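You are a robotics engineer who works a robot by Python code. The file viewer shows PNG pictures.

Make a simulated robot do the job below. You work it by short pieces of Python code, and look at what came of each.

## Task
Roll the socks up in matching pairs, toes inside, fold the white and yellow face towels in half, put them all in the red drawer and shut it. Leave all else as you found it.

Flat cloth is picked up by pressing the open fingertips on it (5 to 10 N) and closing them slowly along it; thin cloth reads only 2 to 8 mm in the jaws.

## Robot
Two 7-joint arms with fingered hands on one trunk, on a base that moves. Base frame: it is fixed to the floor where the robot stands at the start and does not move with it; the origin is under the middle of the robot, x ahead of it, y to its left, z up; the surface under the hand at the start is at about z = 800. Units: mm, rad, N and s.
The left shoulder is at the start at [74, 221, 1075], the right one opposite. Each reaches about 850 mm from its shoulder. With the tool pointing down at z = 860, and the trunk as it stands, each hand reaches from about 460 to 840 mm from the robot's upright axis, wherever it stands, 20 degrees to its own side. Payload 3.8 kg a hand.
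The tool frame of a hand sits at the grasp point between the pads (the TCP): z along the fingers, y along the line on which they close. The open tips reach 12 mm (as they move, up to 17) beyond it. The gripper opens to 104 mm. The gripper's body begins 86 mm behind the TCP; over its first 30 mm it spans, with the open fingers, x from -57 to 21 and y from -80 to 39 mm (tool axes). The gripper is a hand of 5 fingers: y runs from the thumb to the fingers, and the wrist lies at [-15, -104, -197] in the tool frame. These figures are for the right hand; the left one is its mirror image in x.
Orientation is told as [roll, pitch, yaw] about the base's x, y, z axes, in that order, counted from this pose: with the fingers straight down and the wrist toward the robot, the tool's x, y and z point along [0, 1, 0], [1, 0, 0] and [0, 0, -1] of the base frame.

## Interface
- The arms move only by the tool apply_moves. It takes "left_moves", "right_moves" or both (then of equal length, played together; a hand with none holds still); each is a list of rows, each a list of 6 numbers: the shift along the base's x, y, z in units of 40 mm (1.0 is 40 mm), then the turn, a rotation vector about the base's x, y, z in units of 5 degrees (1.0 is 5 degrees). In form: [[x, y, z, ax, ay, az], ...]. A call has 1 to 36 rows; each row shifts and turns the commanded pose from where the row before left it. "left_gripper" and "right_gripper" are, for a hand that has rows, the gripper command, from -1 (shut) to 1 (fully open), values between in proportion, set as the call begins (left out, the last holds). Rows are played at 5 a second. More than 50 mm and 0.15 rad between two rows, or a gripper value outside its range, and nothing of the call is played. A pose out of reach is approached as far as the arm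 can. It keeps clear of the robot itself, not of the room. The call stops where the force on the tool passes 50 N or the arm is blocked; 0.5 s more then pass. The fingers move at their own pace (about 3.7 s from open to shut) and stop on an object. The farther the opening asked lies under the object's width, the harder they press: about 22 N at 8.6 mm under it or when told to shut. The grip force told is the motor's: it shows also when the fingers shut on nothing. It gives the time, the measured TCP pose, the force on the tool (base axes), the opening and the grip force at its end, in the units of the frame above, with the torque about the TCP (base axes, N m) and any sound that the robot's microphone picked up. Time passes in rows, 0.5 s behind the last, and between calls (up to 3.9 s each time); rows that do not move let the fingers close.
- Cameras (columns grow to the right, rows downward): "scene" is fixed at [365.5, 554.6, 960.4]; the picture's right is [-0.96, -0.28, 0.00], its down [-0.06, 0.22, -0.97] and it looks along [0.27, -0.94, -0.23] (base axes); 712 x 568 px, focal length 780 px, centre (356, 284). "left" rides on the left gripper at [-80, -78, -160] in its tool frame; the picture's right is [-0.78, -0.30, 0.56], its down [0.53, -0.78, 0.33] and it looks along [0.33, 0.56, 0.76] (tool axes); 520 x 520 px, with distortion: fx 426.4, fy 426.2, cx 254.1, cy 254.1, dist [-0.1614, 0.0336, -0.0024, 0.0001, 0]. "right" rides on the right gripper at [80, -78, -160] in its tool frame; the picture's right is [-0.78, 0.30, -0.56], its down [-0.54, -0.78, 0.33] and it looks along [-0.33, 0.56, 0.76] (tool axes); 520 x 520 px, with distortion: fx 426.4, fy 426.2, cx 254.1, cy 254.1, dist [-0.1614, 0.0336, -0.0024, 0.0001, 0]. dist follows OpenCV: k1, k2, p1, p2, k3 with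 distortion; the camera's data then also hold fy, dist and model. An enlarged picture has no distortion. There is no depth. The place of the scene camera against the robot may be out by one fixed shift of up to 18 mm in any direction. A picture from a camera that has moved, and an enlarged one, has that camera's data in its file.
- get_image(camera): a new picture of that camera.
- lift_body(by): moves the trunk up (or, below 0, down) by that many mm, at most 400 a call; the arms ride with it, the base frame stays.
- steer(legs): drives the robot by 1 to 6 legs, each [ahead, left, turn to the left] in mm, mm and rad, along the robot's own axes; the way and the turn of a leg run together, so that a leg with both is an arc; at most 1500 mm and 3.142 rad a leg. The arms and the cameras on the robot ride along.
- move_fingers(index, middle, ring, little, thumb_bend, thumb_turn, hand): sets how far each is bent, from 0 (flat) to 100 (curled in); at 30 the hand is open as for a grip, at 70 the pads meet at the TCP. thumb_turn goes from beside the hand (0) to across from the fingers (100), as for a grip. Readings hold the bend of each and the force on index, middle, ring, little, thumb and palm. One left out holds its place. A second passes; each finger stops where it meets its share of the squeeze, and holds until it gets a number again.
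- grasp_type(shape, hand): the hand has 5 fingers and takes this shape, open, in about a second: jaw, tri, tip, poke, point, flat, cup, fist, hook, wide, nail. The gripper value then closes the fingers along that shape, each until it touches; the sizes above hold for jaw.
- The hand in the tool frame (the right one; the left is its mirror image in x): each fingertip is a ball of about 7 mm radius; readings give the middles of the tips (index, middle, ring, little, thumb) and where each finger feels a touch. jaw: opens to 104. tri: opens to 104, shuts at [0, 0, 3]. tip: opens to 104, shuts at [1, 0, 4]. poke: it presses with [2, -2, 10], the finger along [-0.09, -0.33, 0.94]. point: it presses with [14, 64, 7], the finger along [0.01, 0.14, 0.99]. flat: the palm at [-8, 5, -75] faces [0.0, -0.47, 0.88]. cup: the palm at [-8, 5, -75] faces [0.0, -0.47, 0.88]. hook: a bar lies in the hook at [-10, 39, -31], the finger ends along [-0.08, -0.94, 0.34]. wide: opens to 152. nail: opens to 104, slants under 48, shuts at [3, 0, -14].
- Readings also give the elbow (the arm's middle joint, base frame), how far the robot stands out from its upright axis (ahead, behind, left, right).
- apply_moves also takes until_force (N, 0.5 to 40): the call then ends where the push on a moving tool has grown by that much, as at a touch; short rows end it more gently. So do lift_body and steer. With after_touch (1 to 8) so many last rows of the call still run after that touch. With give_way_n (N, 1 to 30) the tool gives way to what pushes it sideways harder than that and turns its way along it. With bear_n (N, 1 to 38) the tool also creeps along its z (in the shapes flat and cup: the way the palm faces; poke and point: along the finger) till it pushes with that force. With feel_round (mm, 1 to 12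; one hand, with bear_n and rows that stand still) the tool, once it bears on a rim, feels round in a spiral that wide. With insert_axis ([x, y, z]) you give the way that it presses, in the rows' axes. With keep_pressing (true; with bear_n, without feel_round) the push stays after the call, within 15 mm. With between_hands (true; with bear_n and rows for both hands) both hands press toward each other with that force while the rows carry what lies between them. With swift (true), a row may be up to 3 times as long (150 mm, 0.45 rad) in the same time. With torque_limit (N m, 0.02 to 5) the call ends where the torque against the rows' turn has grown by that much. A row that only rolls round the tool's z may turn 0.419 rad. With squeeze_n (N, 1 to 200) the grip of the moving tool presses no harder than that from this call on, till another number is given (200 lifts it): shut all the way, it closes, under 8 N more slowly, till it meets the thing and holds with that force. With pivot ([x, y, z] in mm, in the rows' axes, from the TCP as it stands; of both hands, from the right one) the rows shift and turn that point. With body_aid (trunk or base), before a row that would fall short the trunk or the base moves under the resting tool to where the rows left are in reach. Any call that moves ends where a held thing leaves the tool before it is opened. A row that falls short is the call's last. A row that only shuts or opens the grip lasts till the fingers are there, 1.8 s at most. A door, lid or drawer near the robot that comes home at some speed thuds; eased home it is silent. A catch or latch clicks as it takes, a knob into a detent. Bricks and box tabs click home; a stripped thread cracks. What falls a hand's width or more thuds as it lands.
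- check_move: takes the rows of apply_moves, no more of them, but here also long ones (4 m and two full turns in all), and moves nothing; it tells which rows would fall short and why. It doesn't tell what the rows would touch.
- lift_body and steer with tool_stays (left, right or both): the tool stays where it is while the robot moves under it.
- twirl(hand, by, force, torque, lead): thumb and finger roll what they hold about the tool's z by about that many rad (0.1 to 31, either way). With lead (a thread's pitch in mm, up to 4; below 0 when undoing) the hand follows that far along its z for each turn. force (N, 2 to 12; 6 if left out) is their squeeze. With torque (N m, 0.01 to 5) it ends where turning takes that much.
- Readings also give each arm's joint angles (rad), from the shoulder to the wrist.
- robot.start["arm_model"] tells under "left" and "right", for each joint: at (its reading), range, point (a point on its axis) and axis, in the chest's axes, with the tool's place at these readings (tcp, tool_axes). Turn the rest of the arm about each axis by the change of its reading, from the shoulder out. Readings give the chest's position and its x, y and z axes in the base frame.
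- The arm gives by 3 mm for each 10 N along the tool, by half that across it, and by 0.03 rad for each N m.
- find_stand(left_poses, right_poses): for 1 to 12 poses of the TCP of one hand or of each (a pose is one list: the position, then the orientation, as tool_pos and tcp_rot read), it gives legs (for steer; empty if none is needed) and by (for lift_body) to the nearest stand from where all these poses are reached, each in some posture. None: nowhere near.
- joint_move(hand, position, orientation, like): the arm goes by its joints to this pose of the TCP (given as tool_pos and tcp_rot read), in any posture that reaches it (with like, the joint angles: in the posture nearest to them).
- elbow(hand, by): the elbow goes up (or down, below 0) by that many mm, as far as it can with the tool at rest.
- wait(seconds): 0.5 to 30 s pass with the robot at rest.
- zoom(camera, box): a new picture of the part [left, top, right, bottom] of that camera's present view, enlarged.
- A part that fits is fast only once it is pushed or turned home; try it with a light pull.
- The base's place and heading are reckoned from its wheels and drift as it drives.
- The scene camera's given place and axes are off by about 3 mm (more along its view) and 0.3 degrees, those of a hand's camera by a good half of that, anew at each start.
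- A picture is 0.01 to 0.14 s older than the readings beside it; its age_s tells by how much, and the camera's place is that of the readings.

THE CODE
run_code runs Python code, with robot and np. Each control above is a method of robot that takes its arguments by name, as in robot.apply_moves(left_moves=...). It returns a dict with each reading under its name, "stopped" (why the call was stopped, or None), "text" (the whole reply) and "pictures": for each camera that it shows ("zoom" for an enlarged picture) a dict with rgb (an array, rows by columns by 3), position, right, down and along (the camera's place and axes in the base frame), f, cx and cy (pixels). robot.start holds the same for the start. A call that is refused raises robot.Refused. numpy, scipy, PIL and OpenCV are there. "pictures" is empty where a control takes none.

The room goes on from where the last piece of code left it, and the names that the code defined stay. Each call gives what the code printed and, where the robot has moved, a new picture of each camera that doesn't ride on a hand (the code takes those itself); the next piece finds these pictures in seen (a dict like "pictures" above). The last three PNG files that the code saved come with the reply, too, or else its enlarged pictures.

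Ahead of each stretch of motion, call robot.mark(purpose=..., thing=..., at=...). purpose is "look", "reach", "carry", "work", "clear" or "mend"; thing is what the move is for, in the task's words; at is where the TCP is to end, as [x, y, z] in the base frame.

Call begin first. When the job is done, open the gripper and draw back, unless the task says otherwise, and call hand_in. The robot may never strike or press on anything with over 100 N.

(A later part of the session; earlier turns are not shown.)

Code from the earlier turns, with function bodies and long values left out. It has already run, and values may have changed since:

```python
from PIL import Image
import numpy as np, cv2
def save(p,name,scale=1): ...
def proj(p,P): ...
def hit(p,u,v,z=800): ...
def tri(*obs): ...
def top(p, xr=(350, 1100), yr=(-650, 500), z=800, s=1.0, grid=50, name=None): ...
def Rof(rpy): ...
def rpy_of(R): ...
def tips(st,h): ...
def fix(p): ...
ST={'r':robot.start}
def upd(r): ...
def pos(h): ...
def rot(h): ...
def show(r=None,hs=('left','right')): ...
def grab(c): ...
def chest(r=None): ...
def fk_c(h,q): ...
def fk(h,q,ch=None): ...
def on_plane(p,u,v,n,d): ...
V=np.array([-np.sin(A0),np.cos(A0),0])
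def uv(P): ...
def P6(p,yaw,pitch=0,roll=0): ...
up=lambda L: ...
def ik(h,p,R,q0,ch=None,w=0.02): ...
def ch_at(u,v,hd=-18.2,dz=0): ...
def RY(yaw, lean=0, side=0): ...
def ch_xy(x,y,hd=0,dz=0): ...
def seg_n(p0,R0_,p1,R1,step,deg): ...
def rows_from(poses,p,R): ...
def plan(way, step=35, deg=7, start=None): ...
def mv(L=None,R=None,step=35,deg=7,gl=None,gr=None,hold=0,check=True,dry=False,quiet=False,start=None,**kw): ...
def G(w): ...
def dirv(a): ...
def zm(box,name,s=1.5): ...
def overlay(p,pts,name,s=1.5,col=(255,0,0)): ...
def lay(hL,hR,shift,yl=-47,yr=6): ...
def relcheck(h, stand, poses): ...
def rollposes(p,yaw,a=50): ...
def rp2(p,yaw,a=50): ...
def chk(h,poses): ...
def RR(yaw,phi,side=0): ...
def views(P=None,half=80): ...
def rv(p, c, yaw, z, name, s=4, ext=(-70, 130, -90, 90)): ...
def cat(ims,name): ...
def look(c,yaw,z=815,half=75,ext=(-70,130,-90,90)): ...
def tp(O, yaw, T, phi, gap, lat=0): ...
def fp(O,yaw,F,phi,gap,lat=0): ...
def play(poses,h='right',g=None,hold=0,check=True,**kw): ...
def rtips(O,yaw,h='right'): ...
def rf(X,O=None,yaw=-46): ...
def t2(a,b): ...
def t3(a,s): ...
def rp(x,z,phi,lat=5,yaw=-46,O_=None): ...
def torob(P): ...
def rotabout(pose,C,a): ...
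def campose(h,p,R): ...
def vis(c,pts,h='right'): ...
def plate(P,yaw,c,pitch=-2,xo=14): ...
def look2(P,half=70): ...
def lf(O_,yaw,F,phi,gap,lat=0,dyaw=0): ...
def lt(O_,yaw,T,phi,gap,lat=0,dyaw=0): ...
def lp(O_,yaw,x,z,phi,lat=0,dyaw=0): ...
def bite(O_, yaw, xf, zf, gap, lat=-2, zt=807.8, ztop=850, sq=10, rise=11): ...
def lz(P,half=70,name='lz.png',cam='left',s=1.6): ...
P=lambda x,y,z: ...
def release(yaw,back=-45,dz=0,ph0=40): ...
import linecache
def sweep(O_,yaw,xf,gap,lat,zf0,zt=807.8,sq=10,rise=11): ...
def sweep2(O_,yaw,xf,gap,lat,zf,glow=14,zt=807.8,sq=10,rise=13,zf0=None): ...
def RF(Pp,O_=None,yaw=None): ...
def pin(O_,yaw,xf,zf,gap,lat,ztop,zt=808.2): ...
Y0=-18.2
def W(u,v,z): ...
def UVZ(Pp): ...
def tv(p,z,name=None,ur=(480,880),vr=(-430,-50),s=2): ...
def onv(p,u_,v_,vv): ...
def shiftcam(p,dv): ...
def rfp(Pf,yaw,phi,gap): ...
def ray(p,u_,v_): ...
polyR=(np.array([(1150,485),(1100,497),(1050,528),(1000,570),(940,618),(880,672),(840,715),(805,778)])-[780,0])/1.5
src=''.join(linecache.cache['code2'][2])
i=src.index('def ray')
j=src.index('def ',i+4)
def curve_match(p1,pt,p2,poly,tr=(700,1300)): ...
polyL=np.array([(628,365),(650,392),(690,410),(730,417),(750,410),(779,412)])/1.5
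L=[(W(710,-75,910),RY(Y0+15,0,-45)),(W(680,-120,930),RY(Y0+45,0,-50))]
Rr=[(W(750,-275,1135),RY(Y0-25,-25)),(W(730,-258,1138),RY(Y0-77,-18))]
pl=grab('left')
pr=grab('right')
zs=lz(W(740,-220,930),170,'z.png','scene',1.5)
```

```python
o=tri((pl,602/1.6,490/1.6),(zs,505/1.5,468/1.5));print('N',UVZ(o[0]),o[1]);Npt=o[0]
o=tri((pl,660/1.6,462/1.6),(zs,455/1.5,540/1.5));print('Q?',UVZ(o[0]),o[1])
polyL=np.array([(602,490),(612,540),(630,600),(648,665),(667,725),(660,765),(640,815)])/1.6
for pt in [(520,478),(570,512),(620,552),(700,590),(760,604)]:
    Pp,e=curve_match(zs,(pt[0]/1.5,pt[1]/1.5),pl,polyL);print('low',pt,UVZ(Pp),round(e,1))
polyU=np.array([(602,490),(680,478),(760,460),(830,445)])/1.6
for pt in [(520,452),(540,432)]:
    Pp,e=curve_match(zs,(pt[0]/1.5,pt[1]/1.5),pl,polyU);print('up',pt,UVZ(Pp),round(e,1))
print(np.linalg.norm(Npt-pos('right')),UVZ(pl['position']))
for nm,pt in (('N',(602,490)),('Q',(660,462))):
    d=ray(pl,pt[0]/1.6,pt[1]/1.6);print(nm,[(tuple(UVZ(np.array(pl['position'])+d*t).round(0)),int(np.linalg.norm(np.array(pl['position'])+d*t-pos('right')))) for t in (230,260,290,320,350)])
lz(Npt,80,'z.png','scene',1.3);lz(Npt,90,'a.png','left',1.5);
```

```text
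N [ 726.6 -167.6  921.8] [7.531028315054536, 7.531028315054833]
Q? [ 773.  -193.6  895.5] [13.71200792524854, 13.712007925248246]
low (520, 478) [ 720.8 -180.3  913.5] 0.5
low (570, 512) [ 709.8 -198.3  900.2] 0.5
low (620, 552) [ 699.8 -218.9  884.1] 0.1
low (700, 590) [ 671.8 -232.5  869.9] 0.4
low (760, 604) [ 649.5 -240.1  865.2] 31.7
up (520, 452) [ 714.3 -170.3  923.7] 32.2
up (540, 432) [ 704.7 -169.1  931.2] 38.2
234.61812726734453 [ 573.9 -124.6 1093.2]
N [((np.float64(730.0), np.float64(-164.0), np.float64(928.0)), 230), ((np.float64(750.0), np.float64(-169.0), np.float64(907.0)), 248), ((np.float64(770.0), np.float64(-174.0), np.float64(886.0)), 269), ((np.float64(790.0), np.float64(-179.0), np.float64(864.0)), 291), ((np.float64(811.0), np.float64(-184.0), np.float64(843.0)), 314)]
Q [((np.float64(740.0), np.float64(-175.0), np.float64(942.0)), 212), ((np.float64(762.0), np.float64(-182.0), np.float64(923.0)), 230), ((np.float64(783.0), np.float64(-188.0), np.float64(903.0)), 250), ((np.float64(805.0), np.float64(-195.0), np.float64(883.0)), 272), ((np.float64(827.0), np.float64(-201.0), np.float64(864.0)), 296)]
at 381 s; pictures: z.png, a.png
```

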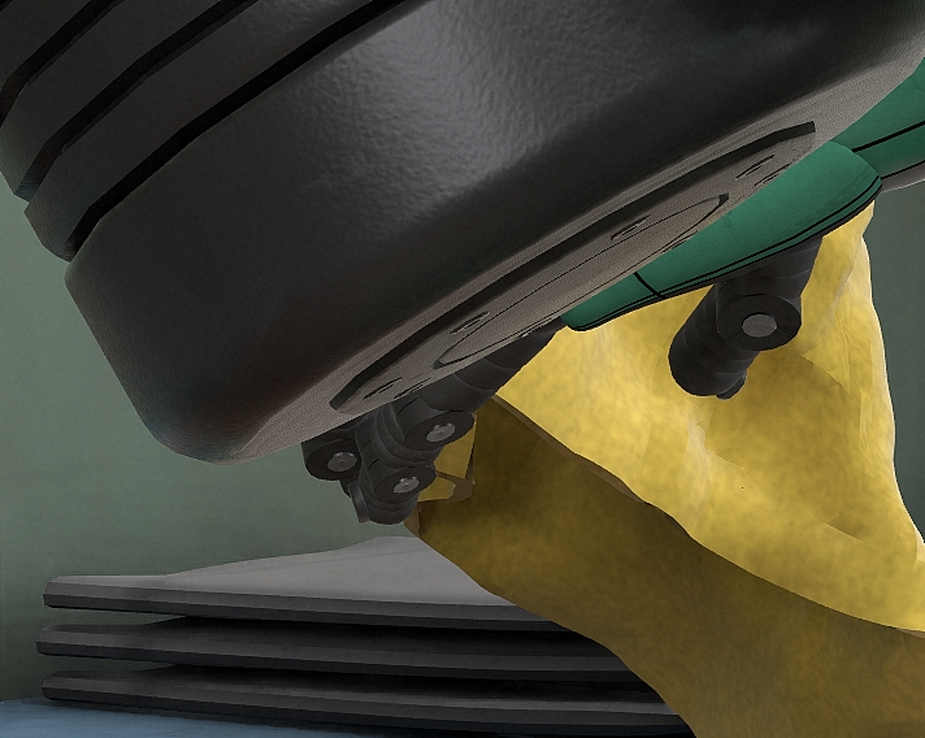

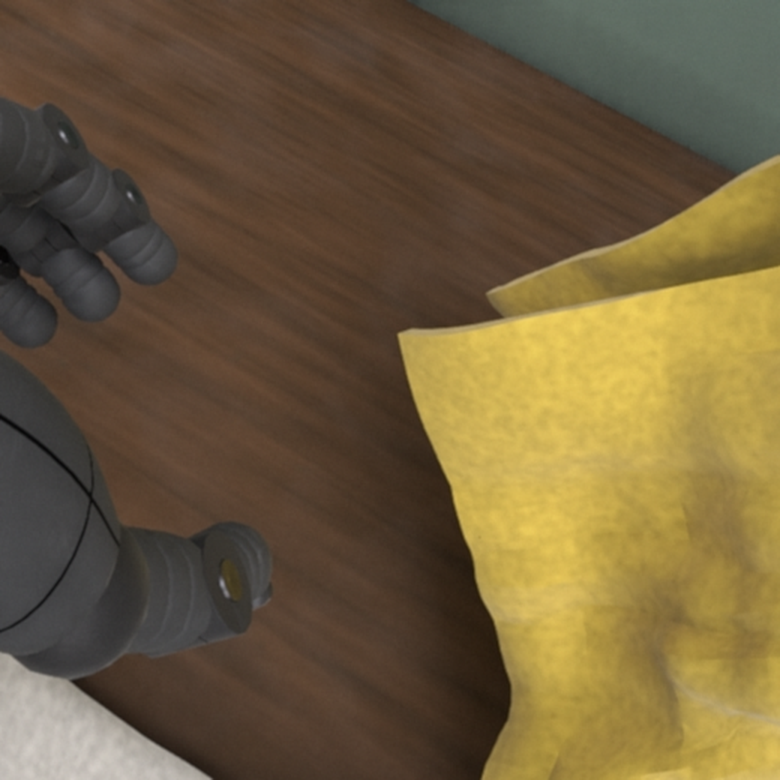

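```python
pl1=pl
robot.mark(purpose='reach',thing='yellow towel',at=list(W(752,-108,930)))
mv(L=[(W(752,-108,930),RY(Y0+22,0,-48))],step=14,deg=5,gl=G(34),hold=2)
pl=grab('left');save(pl,'a.png',1.6);print(UVZ(pl['position']));zs=lz(W(750,-190,915),100,'z.png','scene',1.4)
```

```text
t 382.6 stopped None
  left [682.1, -337.6, 930.0] [-47.8   0.3   4. ] F [0.1, -0.4, -0.4] w 35.4 gf 0.1 ff [0.0, 0.0, 0.0, 0.1, 0.0, 0.0] q [1.269, 0.503, -1.332, 1.791, 0.377, -1.033, 2.112]
[ 659.2  -76.8 1096.4]
at 383 s; pictures: scene, a.png, z.png
```

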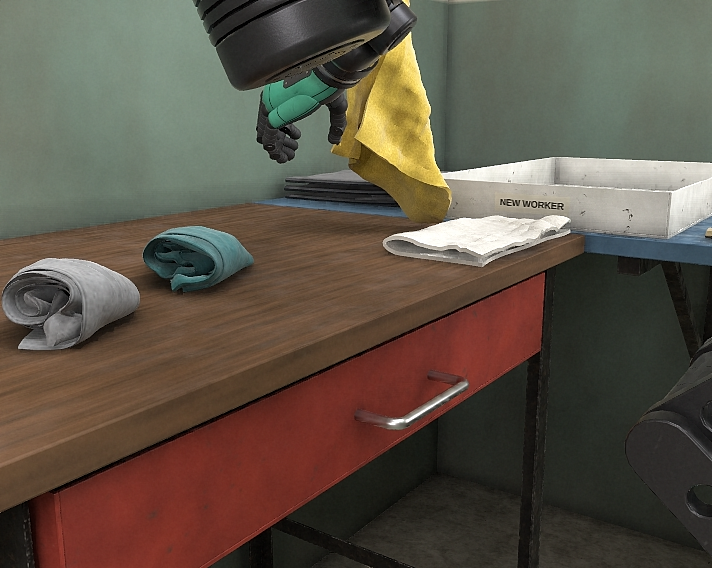

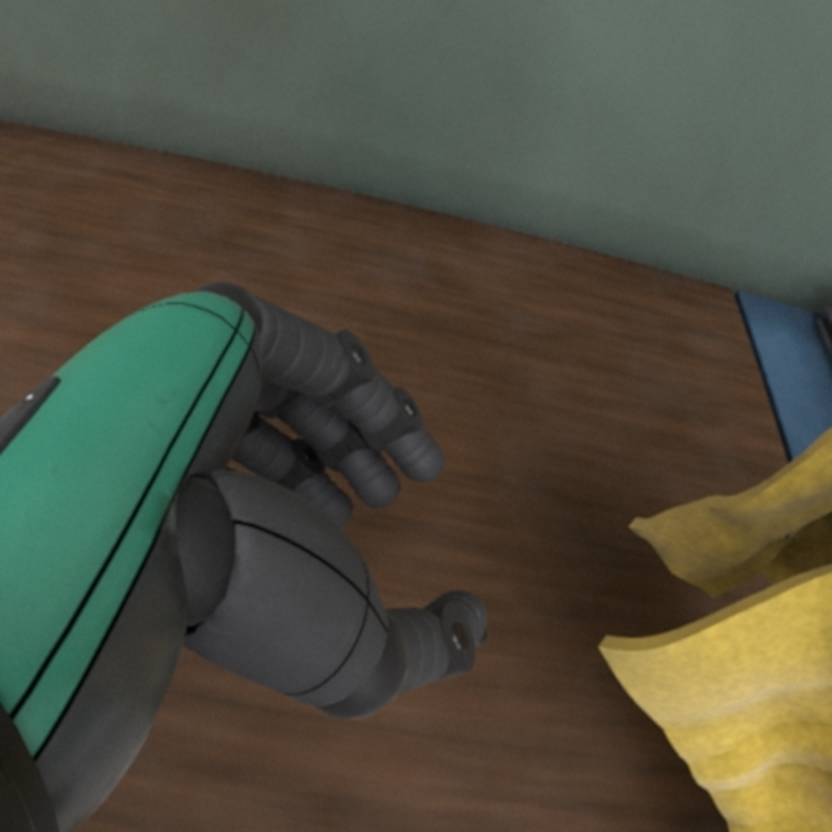

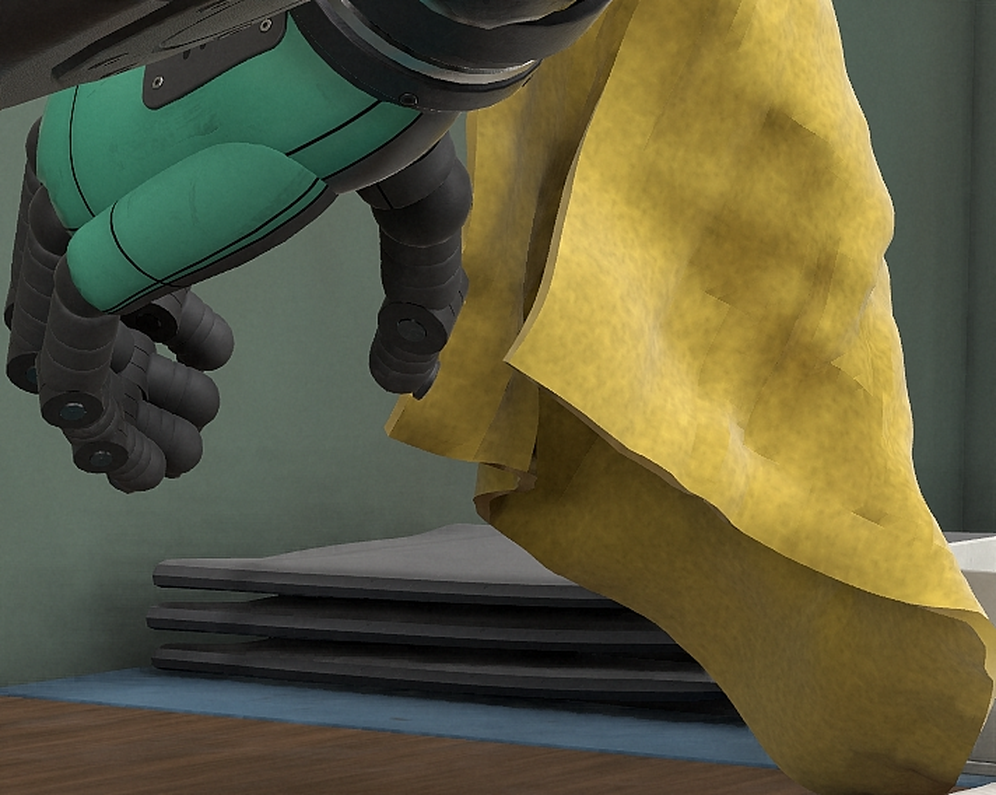

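```python
for nm,A,B,S in (('Q',(602,490),(600,645),(506,360)),('N',(660,462),(630,526),(386,430))):
    o=tri((pl1,A[0]/1.6,A[1]/1.6),(pl,B[0]/1.6,B[1]/1.6));o2=tri((shiftcam(pl,-9*V),B[0]/1.6,B[1]/1.6),(zs,S[0]/1.4,S[1]/1.4))
    print(nm,UVZ(o[0]),np.round(o[1],1),UVZ(o2[0]+9*V),np.round(o2[1],1))
pls=shiftcam(pl,-9*V)
polyLow=np.array([(630,526),(650,548),(668,572),(700,588),(718,598),(760,572)])/1.6
for pt in [(420,447),(470,460),(528,470)]:
    Pp,e=curve_match(zs,(pt[0]/1.4,pt[1]/1.4),pls,polyLow);print('N low edge',pt,UVZ(Pp+9*V),round(e,1))
polyUp=np.array([(630,526),(680,505),(735,493),(790,462),(831,430)])/1.6
for pt in [(402,398),(440,350),(465,280),(470,200)]:
    Pp,e=curve_match(zs,(pt[0]/1.4,pt[1]/1.4),pls,polyUp);print('N up edge',pt,UVZ(Pp+9*V),round(e,1))
polyQ=np.array([(600,645),(650,640),(700,622),(760,595),(831,565)])/1.6
for pt in [(530,320),(550,260),(575,170)]:
    Pp,e=curve_match(zs,(pt[0]/1.4,pt[1]/1.4),pls,polyQ);print('Q up edge',pt,UVZ(Pp+9*V),round(e,1))
print(np.array([UVZ(t) for t in tips(ST['r'],'left')]))
```

```text
Q [ 730.6 -163.1  926.2] [1.3 1.3] [ 732.  -160.7  925.9] [2.3 2.3]
N [ 787.1 -189.9  900.4] [0.9 0.9] [ 786.5 -186.6  905.7] [2.4 2.4]
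N low edge (420, 447) [ 783.5 -193.1  901.7] 0.1
N low edge (470, 460) [ 775.2 -203.6  898.1] 0.3
N low edge (528, 470) [ 769.  -220.9  894.8] 0.2
N up edge (402, 398) [ 780.6 -181.3  914.6] 4.5
N up edge (440, 350) [ 786.9 -207.   925.5] 0.1
N up edge (465, 280) [ 800.2 -237.4  942.4] 0.0
N up edge (470, 200) [ 760.5 -182.6  963.4] 0.4
Q up edge (530, 320) [ 726.1 -158.2  935.6] 0.1
Q up edge (550, 260) [ 722.4 -161.1  949.6] 0.4
Q up edge (575, 170) [ 724.7 -175.4  970.5] 0.2
[[ 778.2 -104.8  931.3]
 [ 774.1  -95.3  919.4]
 [ 769.4  -80.7  909. ]
 [ 763.8  -62.3  907.1]
 [ 730.5 -119.8  928.5]]
at 383 s; pictures: none, as the robot has not moved
```

```python
robot.mark(purpose='reach',thing='yellow towel',at=list(W(775,-207,915)))
RLg=RY(Y0-15,0,-48)
mv(L=[(W(790,-148,925),RY(Y0-8,0,-48)),(W(777,-205,914),RLg)],step=[12,9],deg=5,gl=G(42),hold=2)
print(np.array([UVZ(t) for t in tips(ST['r'],'left')]))
lz(pos('left'),70,'a.png','left',1.6);zs=lz(W(770,-200,915),90,'z.png','scene',1.4)
```

```text
t 385.9 stopped None
  left [674.0, -437.9, 913.5] [-48.1   0.2 -33.1] F [0.0, -0.3, -0.1] w 41.6 gf 0.1 ff [0.0, 0.1, 0.1, 0.0, 0.1, 0.1] q [1.433, 0.218, -1.45, 1.141, 1.499, -0.513, 0.834]
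[[ 802.7 -219.7  915.2]
 [ 804.5 -208.2  902.7]
 [ 809.4 -195.2  892.6]
 [ 816.7 -177.2  889.2]
 [ 748.4 -200.4  910.6]]
at 386 s; pictures: scene, a.png, z.png
```

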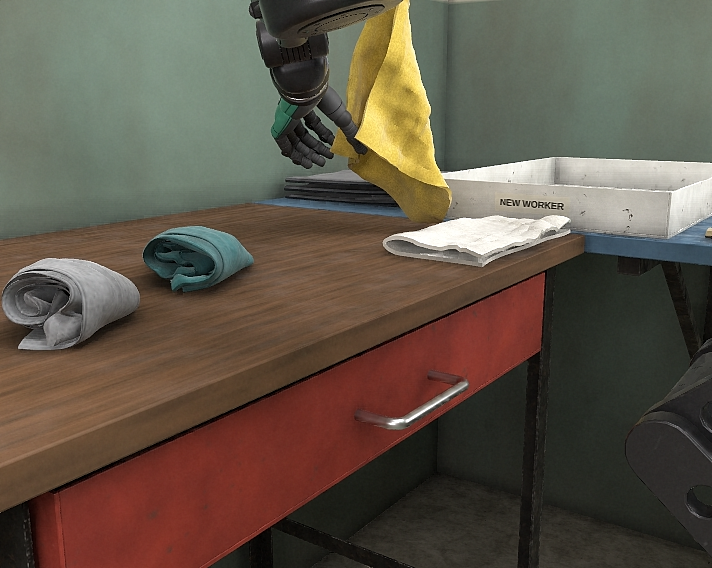

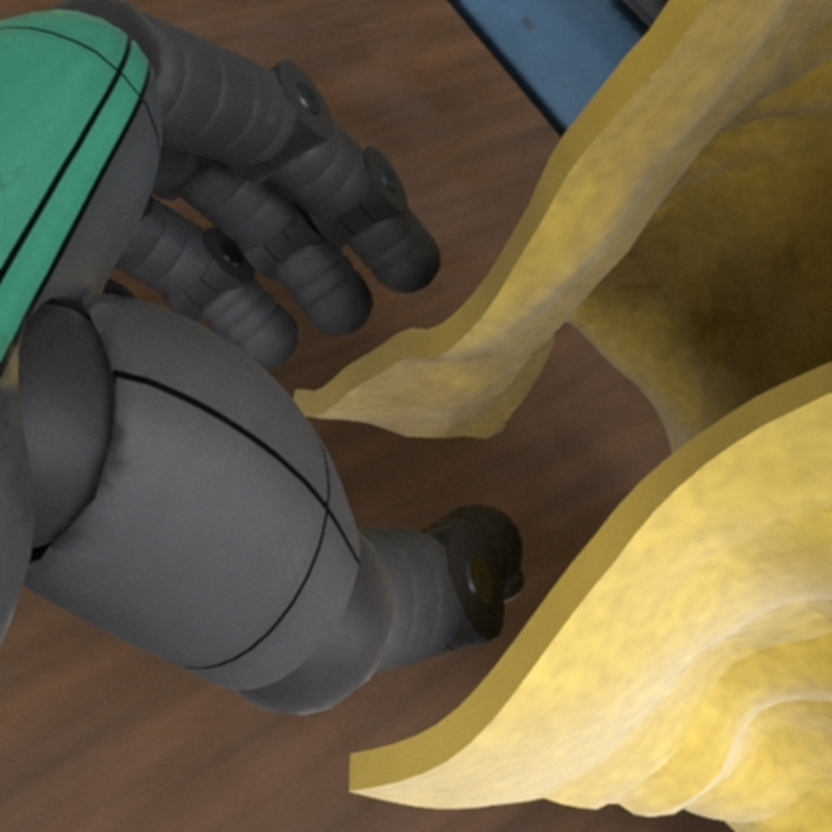

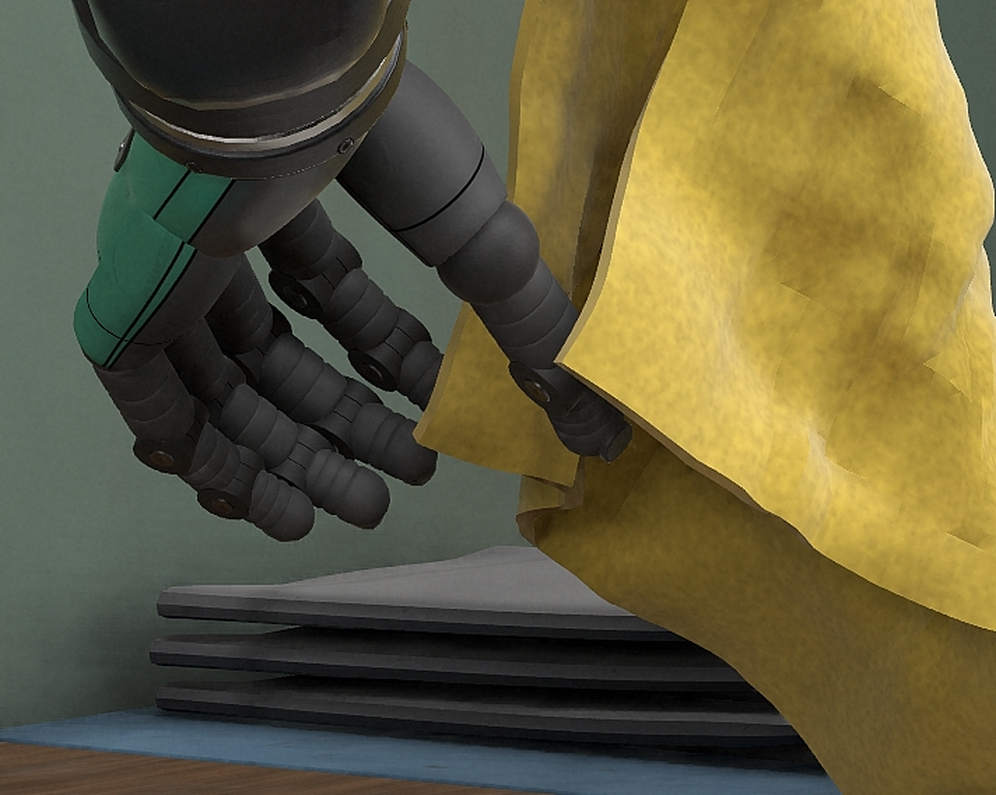

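```python
robot.mark(purpose='work',thing='yellow towel',at=list(W(779,-207,920)))
mv(L=[(W(779,-207,920),RLg)],step=1.0,gl=-1,squeeze_n=18,hold=4)
print(np.array([UVZ(t) for t in tips(ST['r'],'left')]))
lz(pos('left'),70,'a.png','left',1.4)
L=[(W(790,-170,945),RY(Y0-15,0,-42)),(W(800,-125,1000),RY(Y0-12,-3,-30)),(W(810,-105,1055),RY(Y0-9,-6,-18)),(W(820,-102,1075),RY(Y0-8,-8,-15))]
Rr=[(W(745,-268,1132),RY(Y0-60,-17)),(W(775,-290,1115),RY(Y0-35,-14,4)),(W(805,-312,1090),RY(Y0-10,-10,10)),(W(820,-322,1076),RY(Y0+8,-8,15))]
print([round(float(np.linalg.norm(a_[0]-9*V-b_[0]))) for a_,b_ in zip(L,Rr)],np.linalg.norm(pos('left')-9*V-pos('right')))
mv(L=L,R=Rr,step=14,deg=5,dry=True)
```

```text
t 388.6 stopped None
  left [675.7, -439.5, 919.9] [-47.7  -0.1 -33.6] F [0.5, -0.1, -0.1] w 0.0 gf 17.7 ff [0.0, 0.1, 0.1, 0.0, 0.0, 0.0] q [1.44, 0.211, -1.44, 1.133, 1.51, -0.529, 0.813]
[[ 784.1 -212.8  917.2]
 [ 782.7 -202.4  906.2]
 [ 783.5 -187.9  899.4]
 [ 790.8 -170.2  896.4]
 [ 771.1 -206.5  915.7]]
[212, 195, 201, 211] 227.23228597224602
20 rows every row is in reach
at 389 s; pictures: scene, a.png
```

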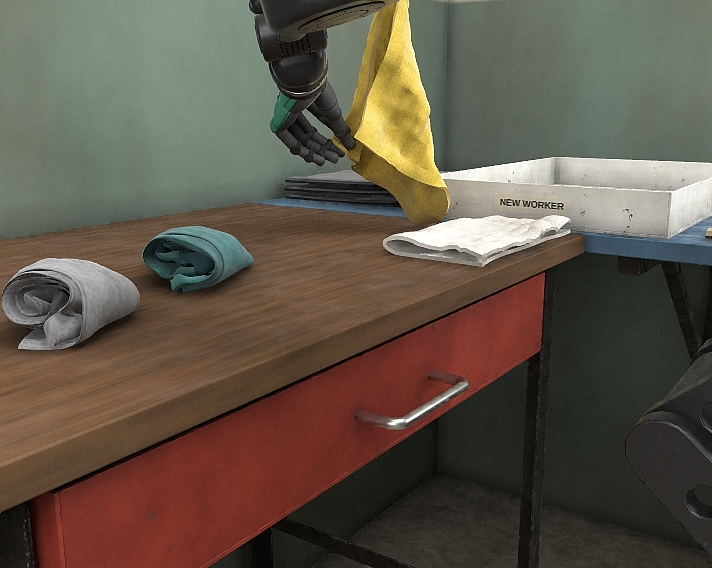

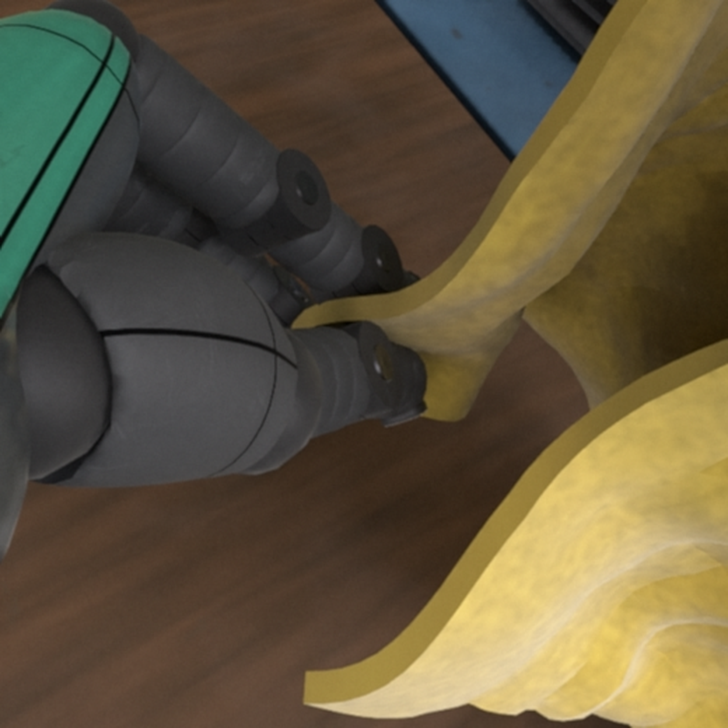

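```python
robot.mark(purpose='work',thing='yellow towel',at=list(W(820,-328,1076)))
L[-1]=(W(820,-98,1075),RY(Y0-8,-8,-15));Rr[-1]=(W(820,-328,1076),RY(Y0+8,-8,15))
mv(L=L,R=Rr,step=14,deg=5,hold=3)
print(ST['r']['left_elbow'],ST['r']['right_elbow'])
pl=grab('left');pr=grab('right');cat([Image.fromarray(pl['rgb']).resize((780,780)),Image.fromarray(pr['rgb']).resize((780,780))],'l.png');zs=lz(W(820,-210,930),180,'z.png','scene',1.5)
```

```text
t 394.6 stopped None
  left [747.9, -349.4, 1075.7] [-15.   -8.  -26.3] F [-0.2, -1.1, -0.9] w 0.0 gf 18.0 ff [0.0, 0.0, 0.0, 0.0, 0.0, 0.0] q [1.911, 0.302, -1.553, 1.274, 1.25, -1.012, 1.031]
  right [676.7, -567.2, 1076.0] [ 15.3  -8.3 -10.4] F [0.4, 0.0, -0.2] w 0.0 gf 17.4 ff [0.1, 0.0, 0.1, 0.0, 0.0, 0.0] q [2.133, 0.993, -1.881, 1.356, 1.876, -0.836, 0.234]
[548.0, 72.9, 1200.2] [210.0, -584.0, 1210.0]
at 396 s; pictures: scene, l.png, z.png
```

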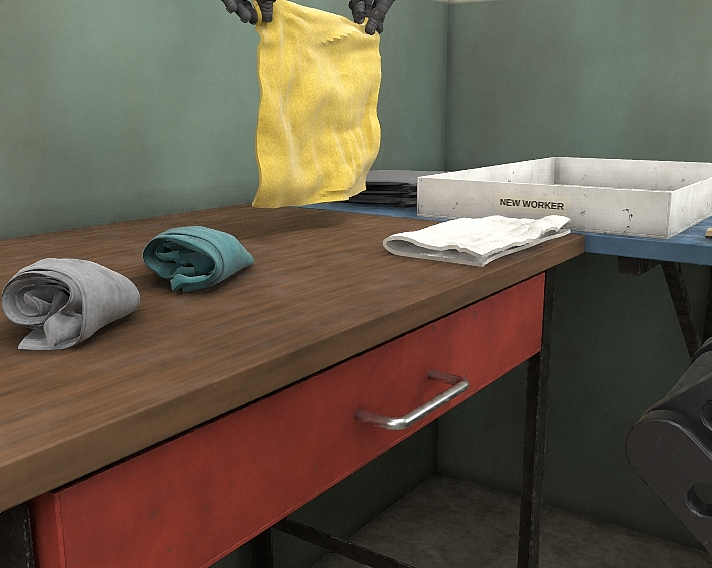

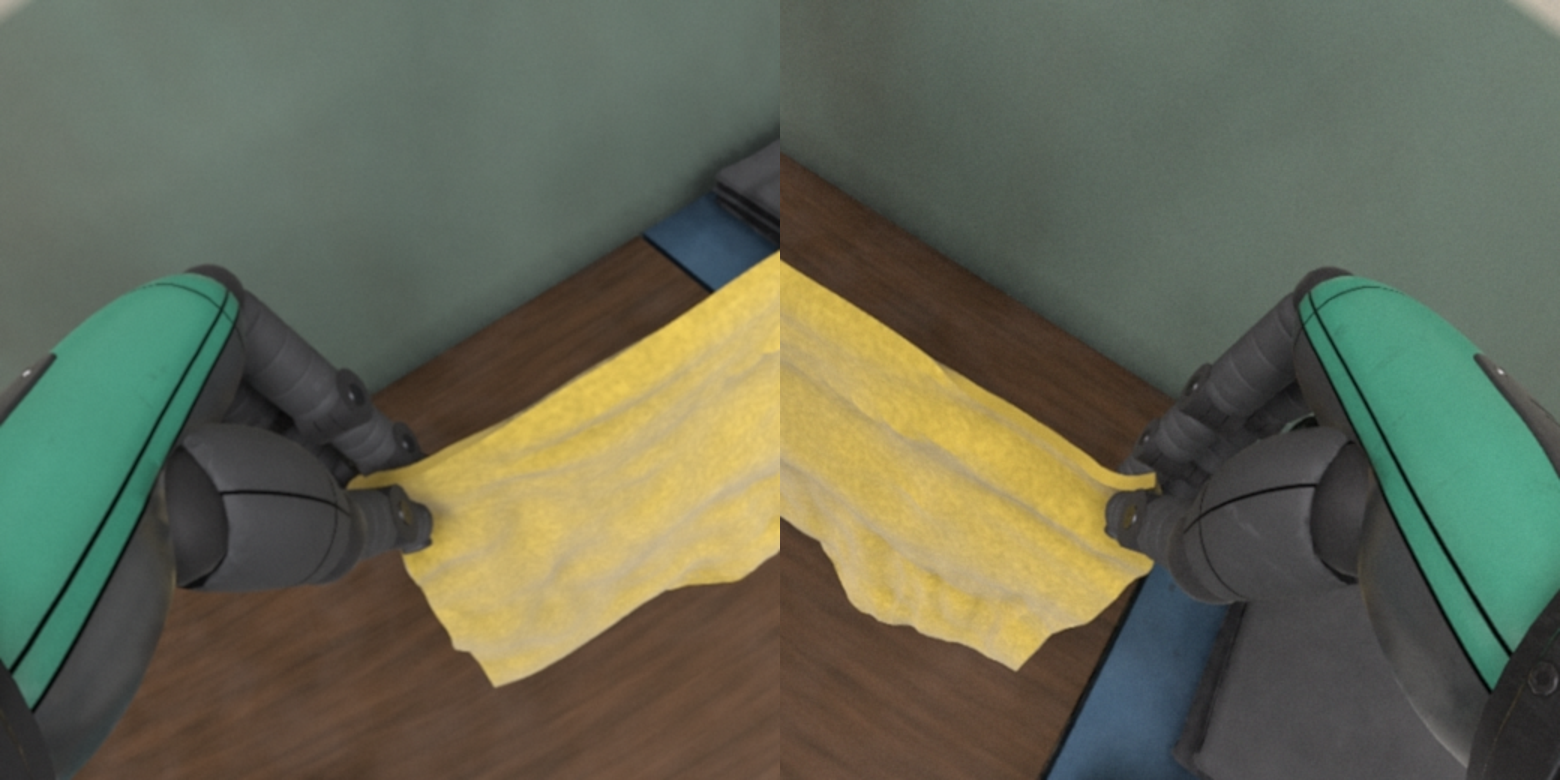

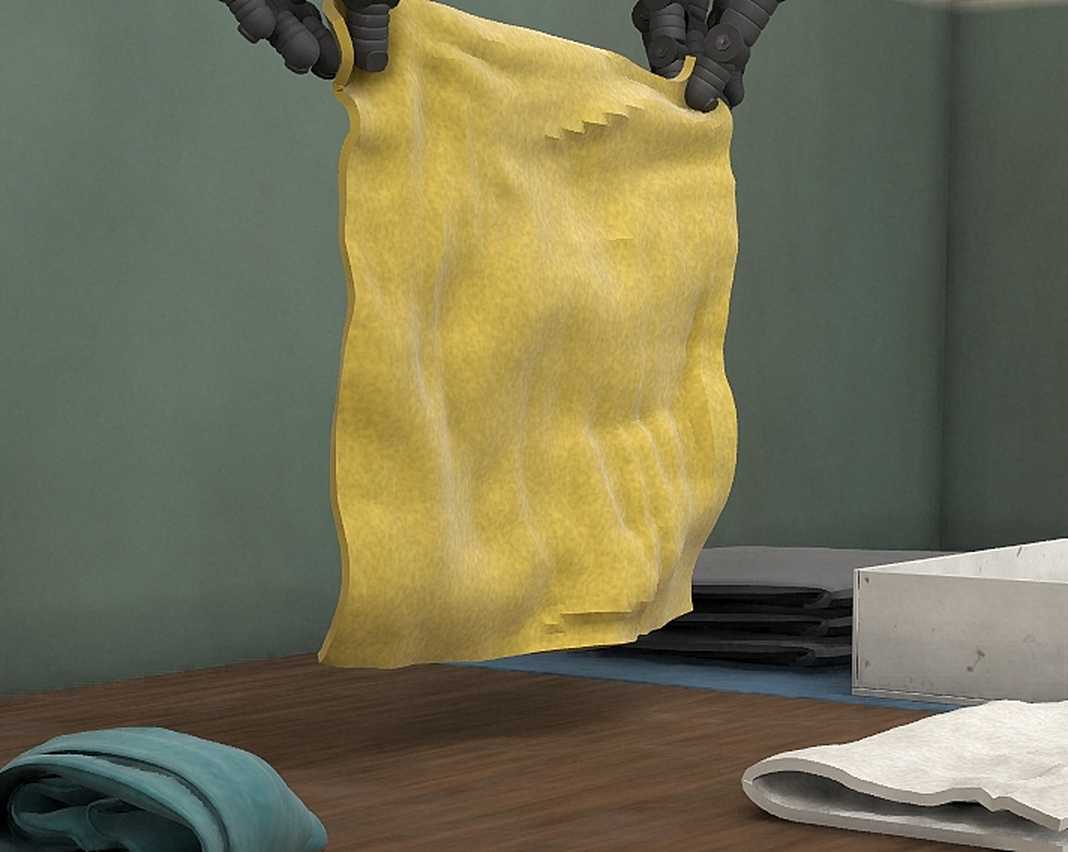

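```python
o=tri((shiftcam(pl,-9*V),497/1.5,686/1.5),(zs,320/1.5,660/1.5));print('BL',UVZ(o[0]),o[1])
o=tri((pr,(1017-780)/1.5,670/1.5),(zs,692/1.5,610/1.5));print('BR',UVZ(o[0]),o[1])
def two(arc,vl=-98,vr=-328,th=8,sd=15):
    return dict(L=[(W(u,vl,z),RY(Y0-th,ph,-sd)) for u,z,ph in arc],R=[(W(u,vr,z+1),RY(Y0+th,ph,sd)) for u,z,ph in arc])
arc1=[(822,1048,-8),(798,1022,-10),(758,990,-12),(715,955,-12),(682,926,-10)]
mv(**two(arc1),step=10,dry=True)
mv(**two(arc1+[(720,918,0),(762,892,10),(795,850,18),(808,825,22)]),step=14,dry=True)
```

```text
BL [821.2 -79.3 845.1] [3.357698073701547, 3.3576980737013358]
BR [ 821.  -333.   841.5] [2.1218260403993665, 2.1218260403992435]
24 rows every row is in reach
31 rows every row is in reach
at 397 s; pictures: scene
```

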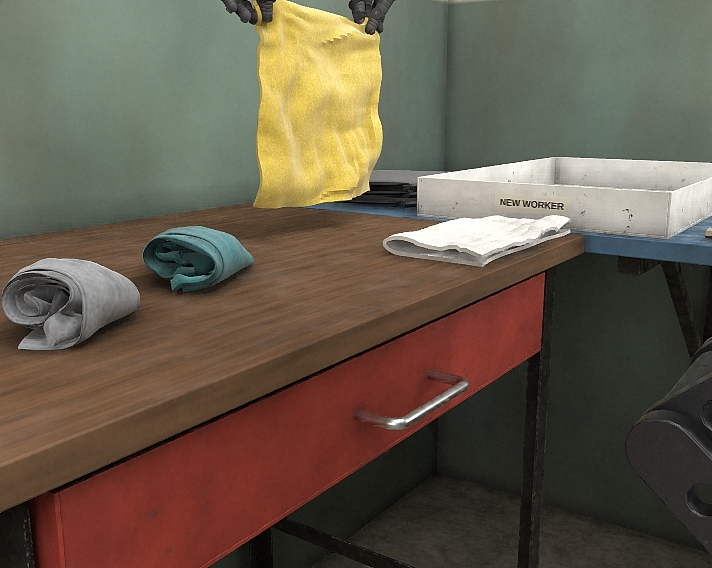

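```python
robot.mark(purpose='work',thing='yellow towel',at=list(W(695,-328,918)))
arc1=[(838,1034,-8),(812,1012,-10),(772,982,-12),(730,948,-12),(695,918,-10)]
mv(**two(arc1),step=10,hold=1)
pl=grab('left');pr=grab('right');cat([tv(pl,806,ur=(620,900),s=2),tv(pr,806,ur=(620,900),s=2)],'t.png');zs=lz(W(760,-200,850),150,'z.png','scene',1.5)
```

```text
t 402.8 stopped None
  left [629.6, -310.7, 918.4] [-15.1  -9.9 -25.9] F [0.1, -0.8, -0.4] w 0.0 gf 18.4 ff [0.1, 0.0, 0.0, 0.1, 0.1, 0.0] q [1.714, 0.51, -1.735, 1.897, 0.691, -1.028, 1.632]
  right [557.8, -528.4, 919.2] [ 14.8  -9.7 -10.2] F [1.0, 0.1, -0.3] w 0.0 gf 18.0 ff [0.0, 0.1, 0.0, 0.1, 0.1, 0.1] q [2.002, 1.438, -2.04, 1.97, 1.379, -0.543, 0.543]
at 403 s; pictures: scene, t.png, z.png
```

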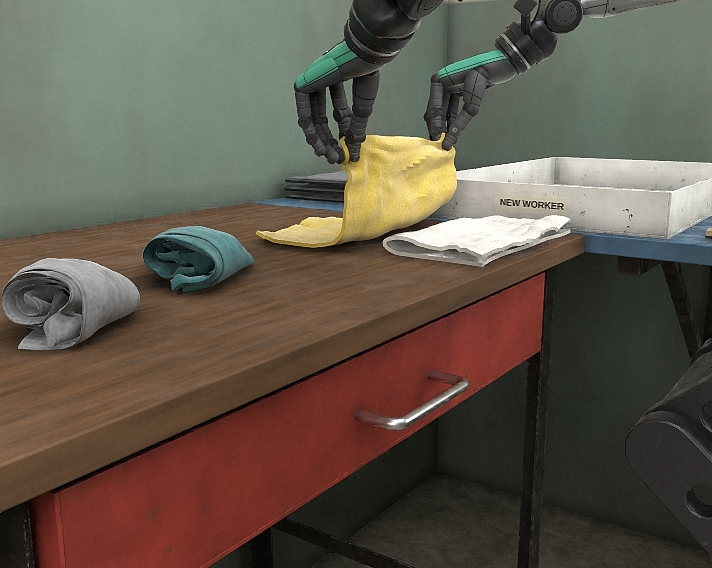

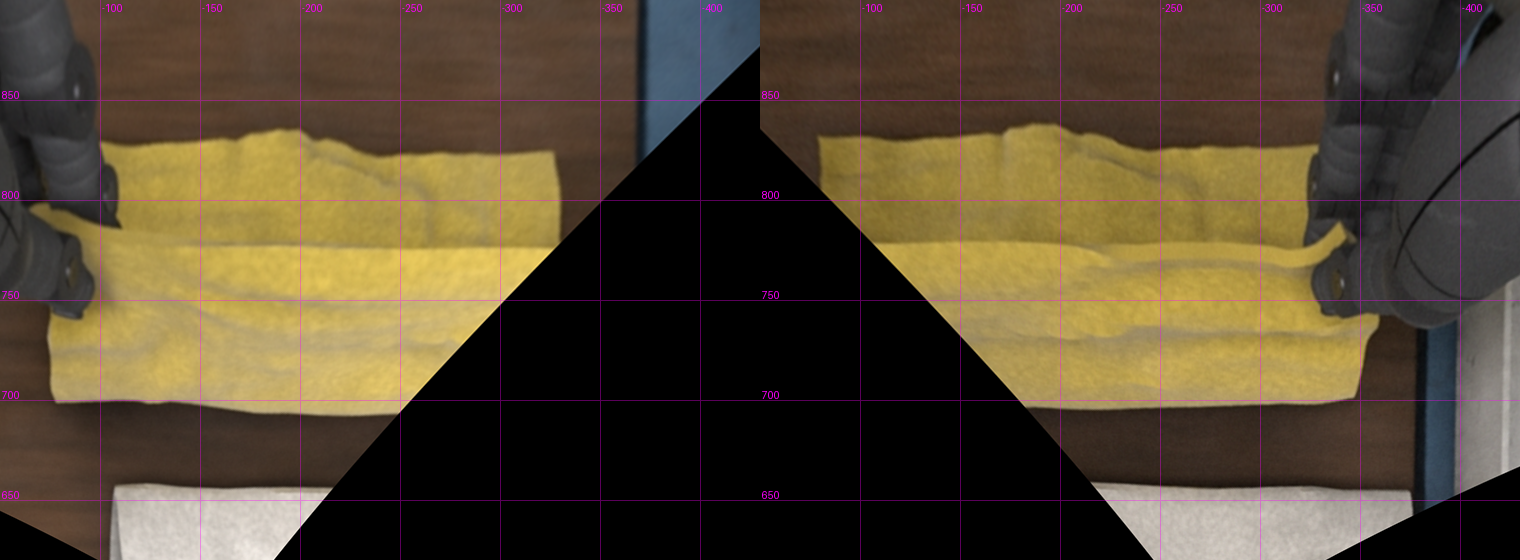

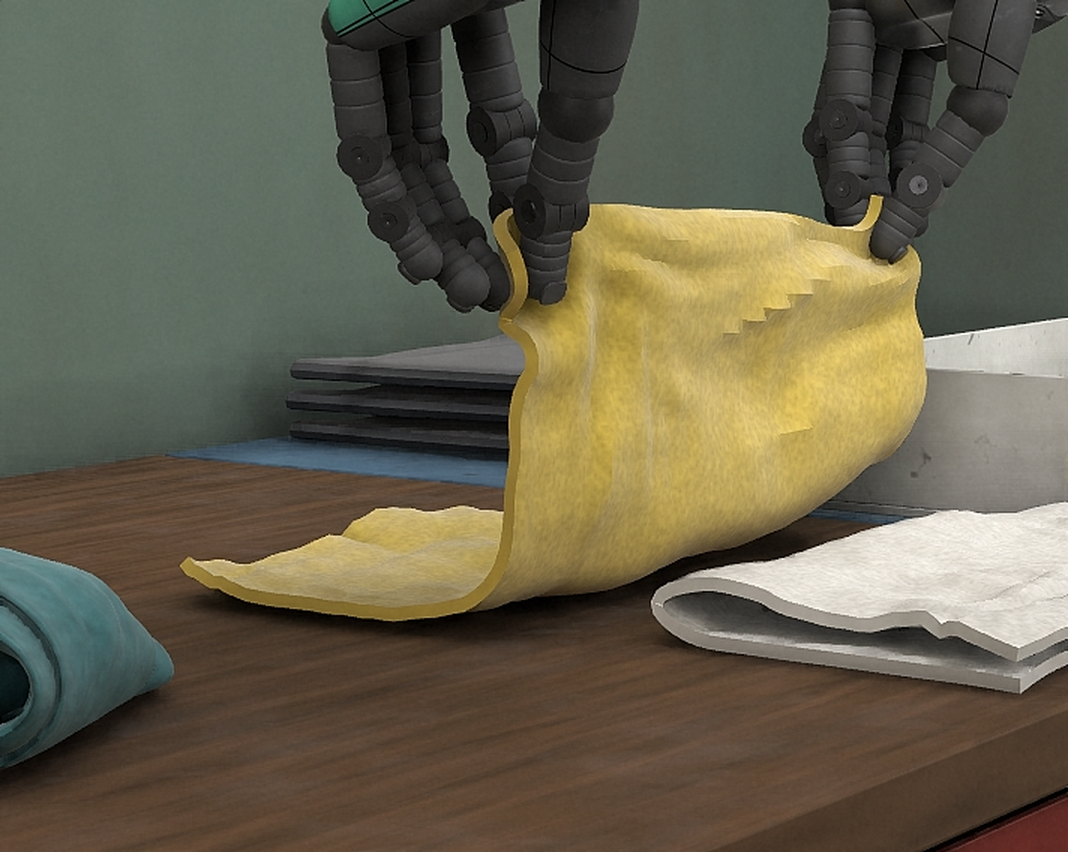

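```python
robot.mark(purpose='work',thing='yellow towel',at=list(W(800,-321,828)))
arc2=[(725,908,0),(762,884,10),(788,850,18),(800,828,22)]
mv(**two(arc2,vl=-92,vr=-321,sd=12),step=10,hold=1)
pl=grab('left');pr=grab('right');cat([tv(pl,812,ur=(620,900),s=2),tv(pr,812,ur=(620,900),s=2)],'t.png');zs=lz(W(770,-150,825),120,'z.png','scene',1.5)
cat([Image.fromarray(pl['rgb']).resize((780,780)),Image.fromarray(pr['rgb']).resize((780,780))],'l.png')
```

```text
t 407.0 stopped None
  left [730.8, -336.7, 827.8] [-12.2  21.4 -26.4] F [-0.1, -0.9, -0.5] w 0.0 gf 18.0 ff [0.0, 0.1, 0.0, 0.1, 0.0, 0.0] q [1.546, -0.056, -1.587, 0.564, 1.506, -1.096, 0.586]
  right [659.9, -554.2, 828.6] [ 11.9  22.  -10.1] F [0.4, -0.3, -0.2] w 0.0 gf 18.0 ff [0.1, 0.1, 0.1, 0.0, 0.1, 0.0] q [1.717, 0.616, -1.969, 0.843, 2.026, -1.007, 0.065]
at 407 s; pictures: scene, t.png, z.png, l.png
```

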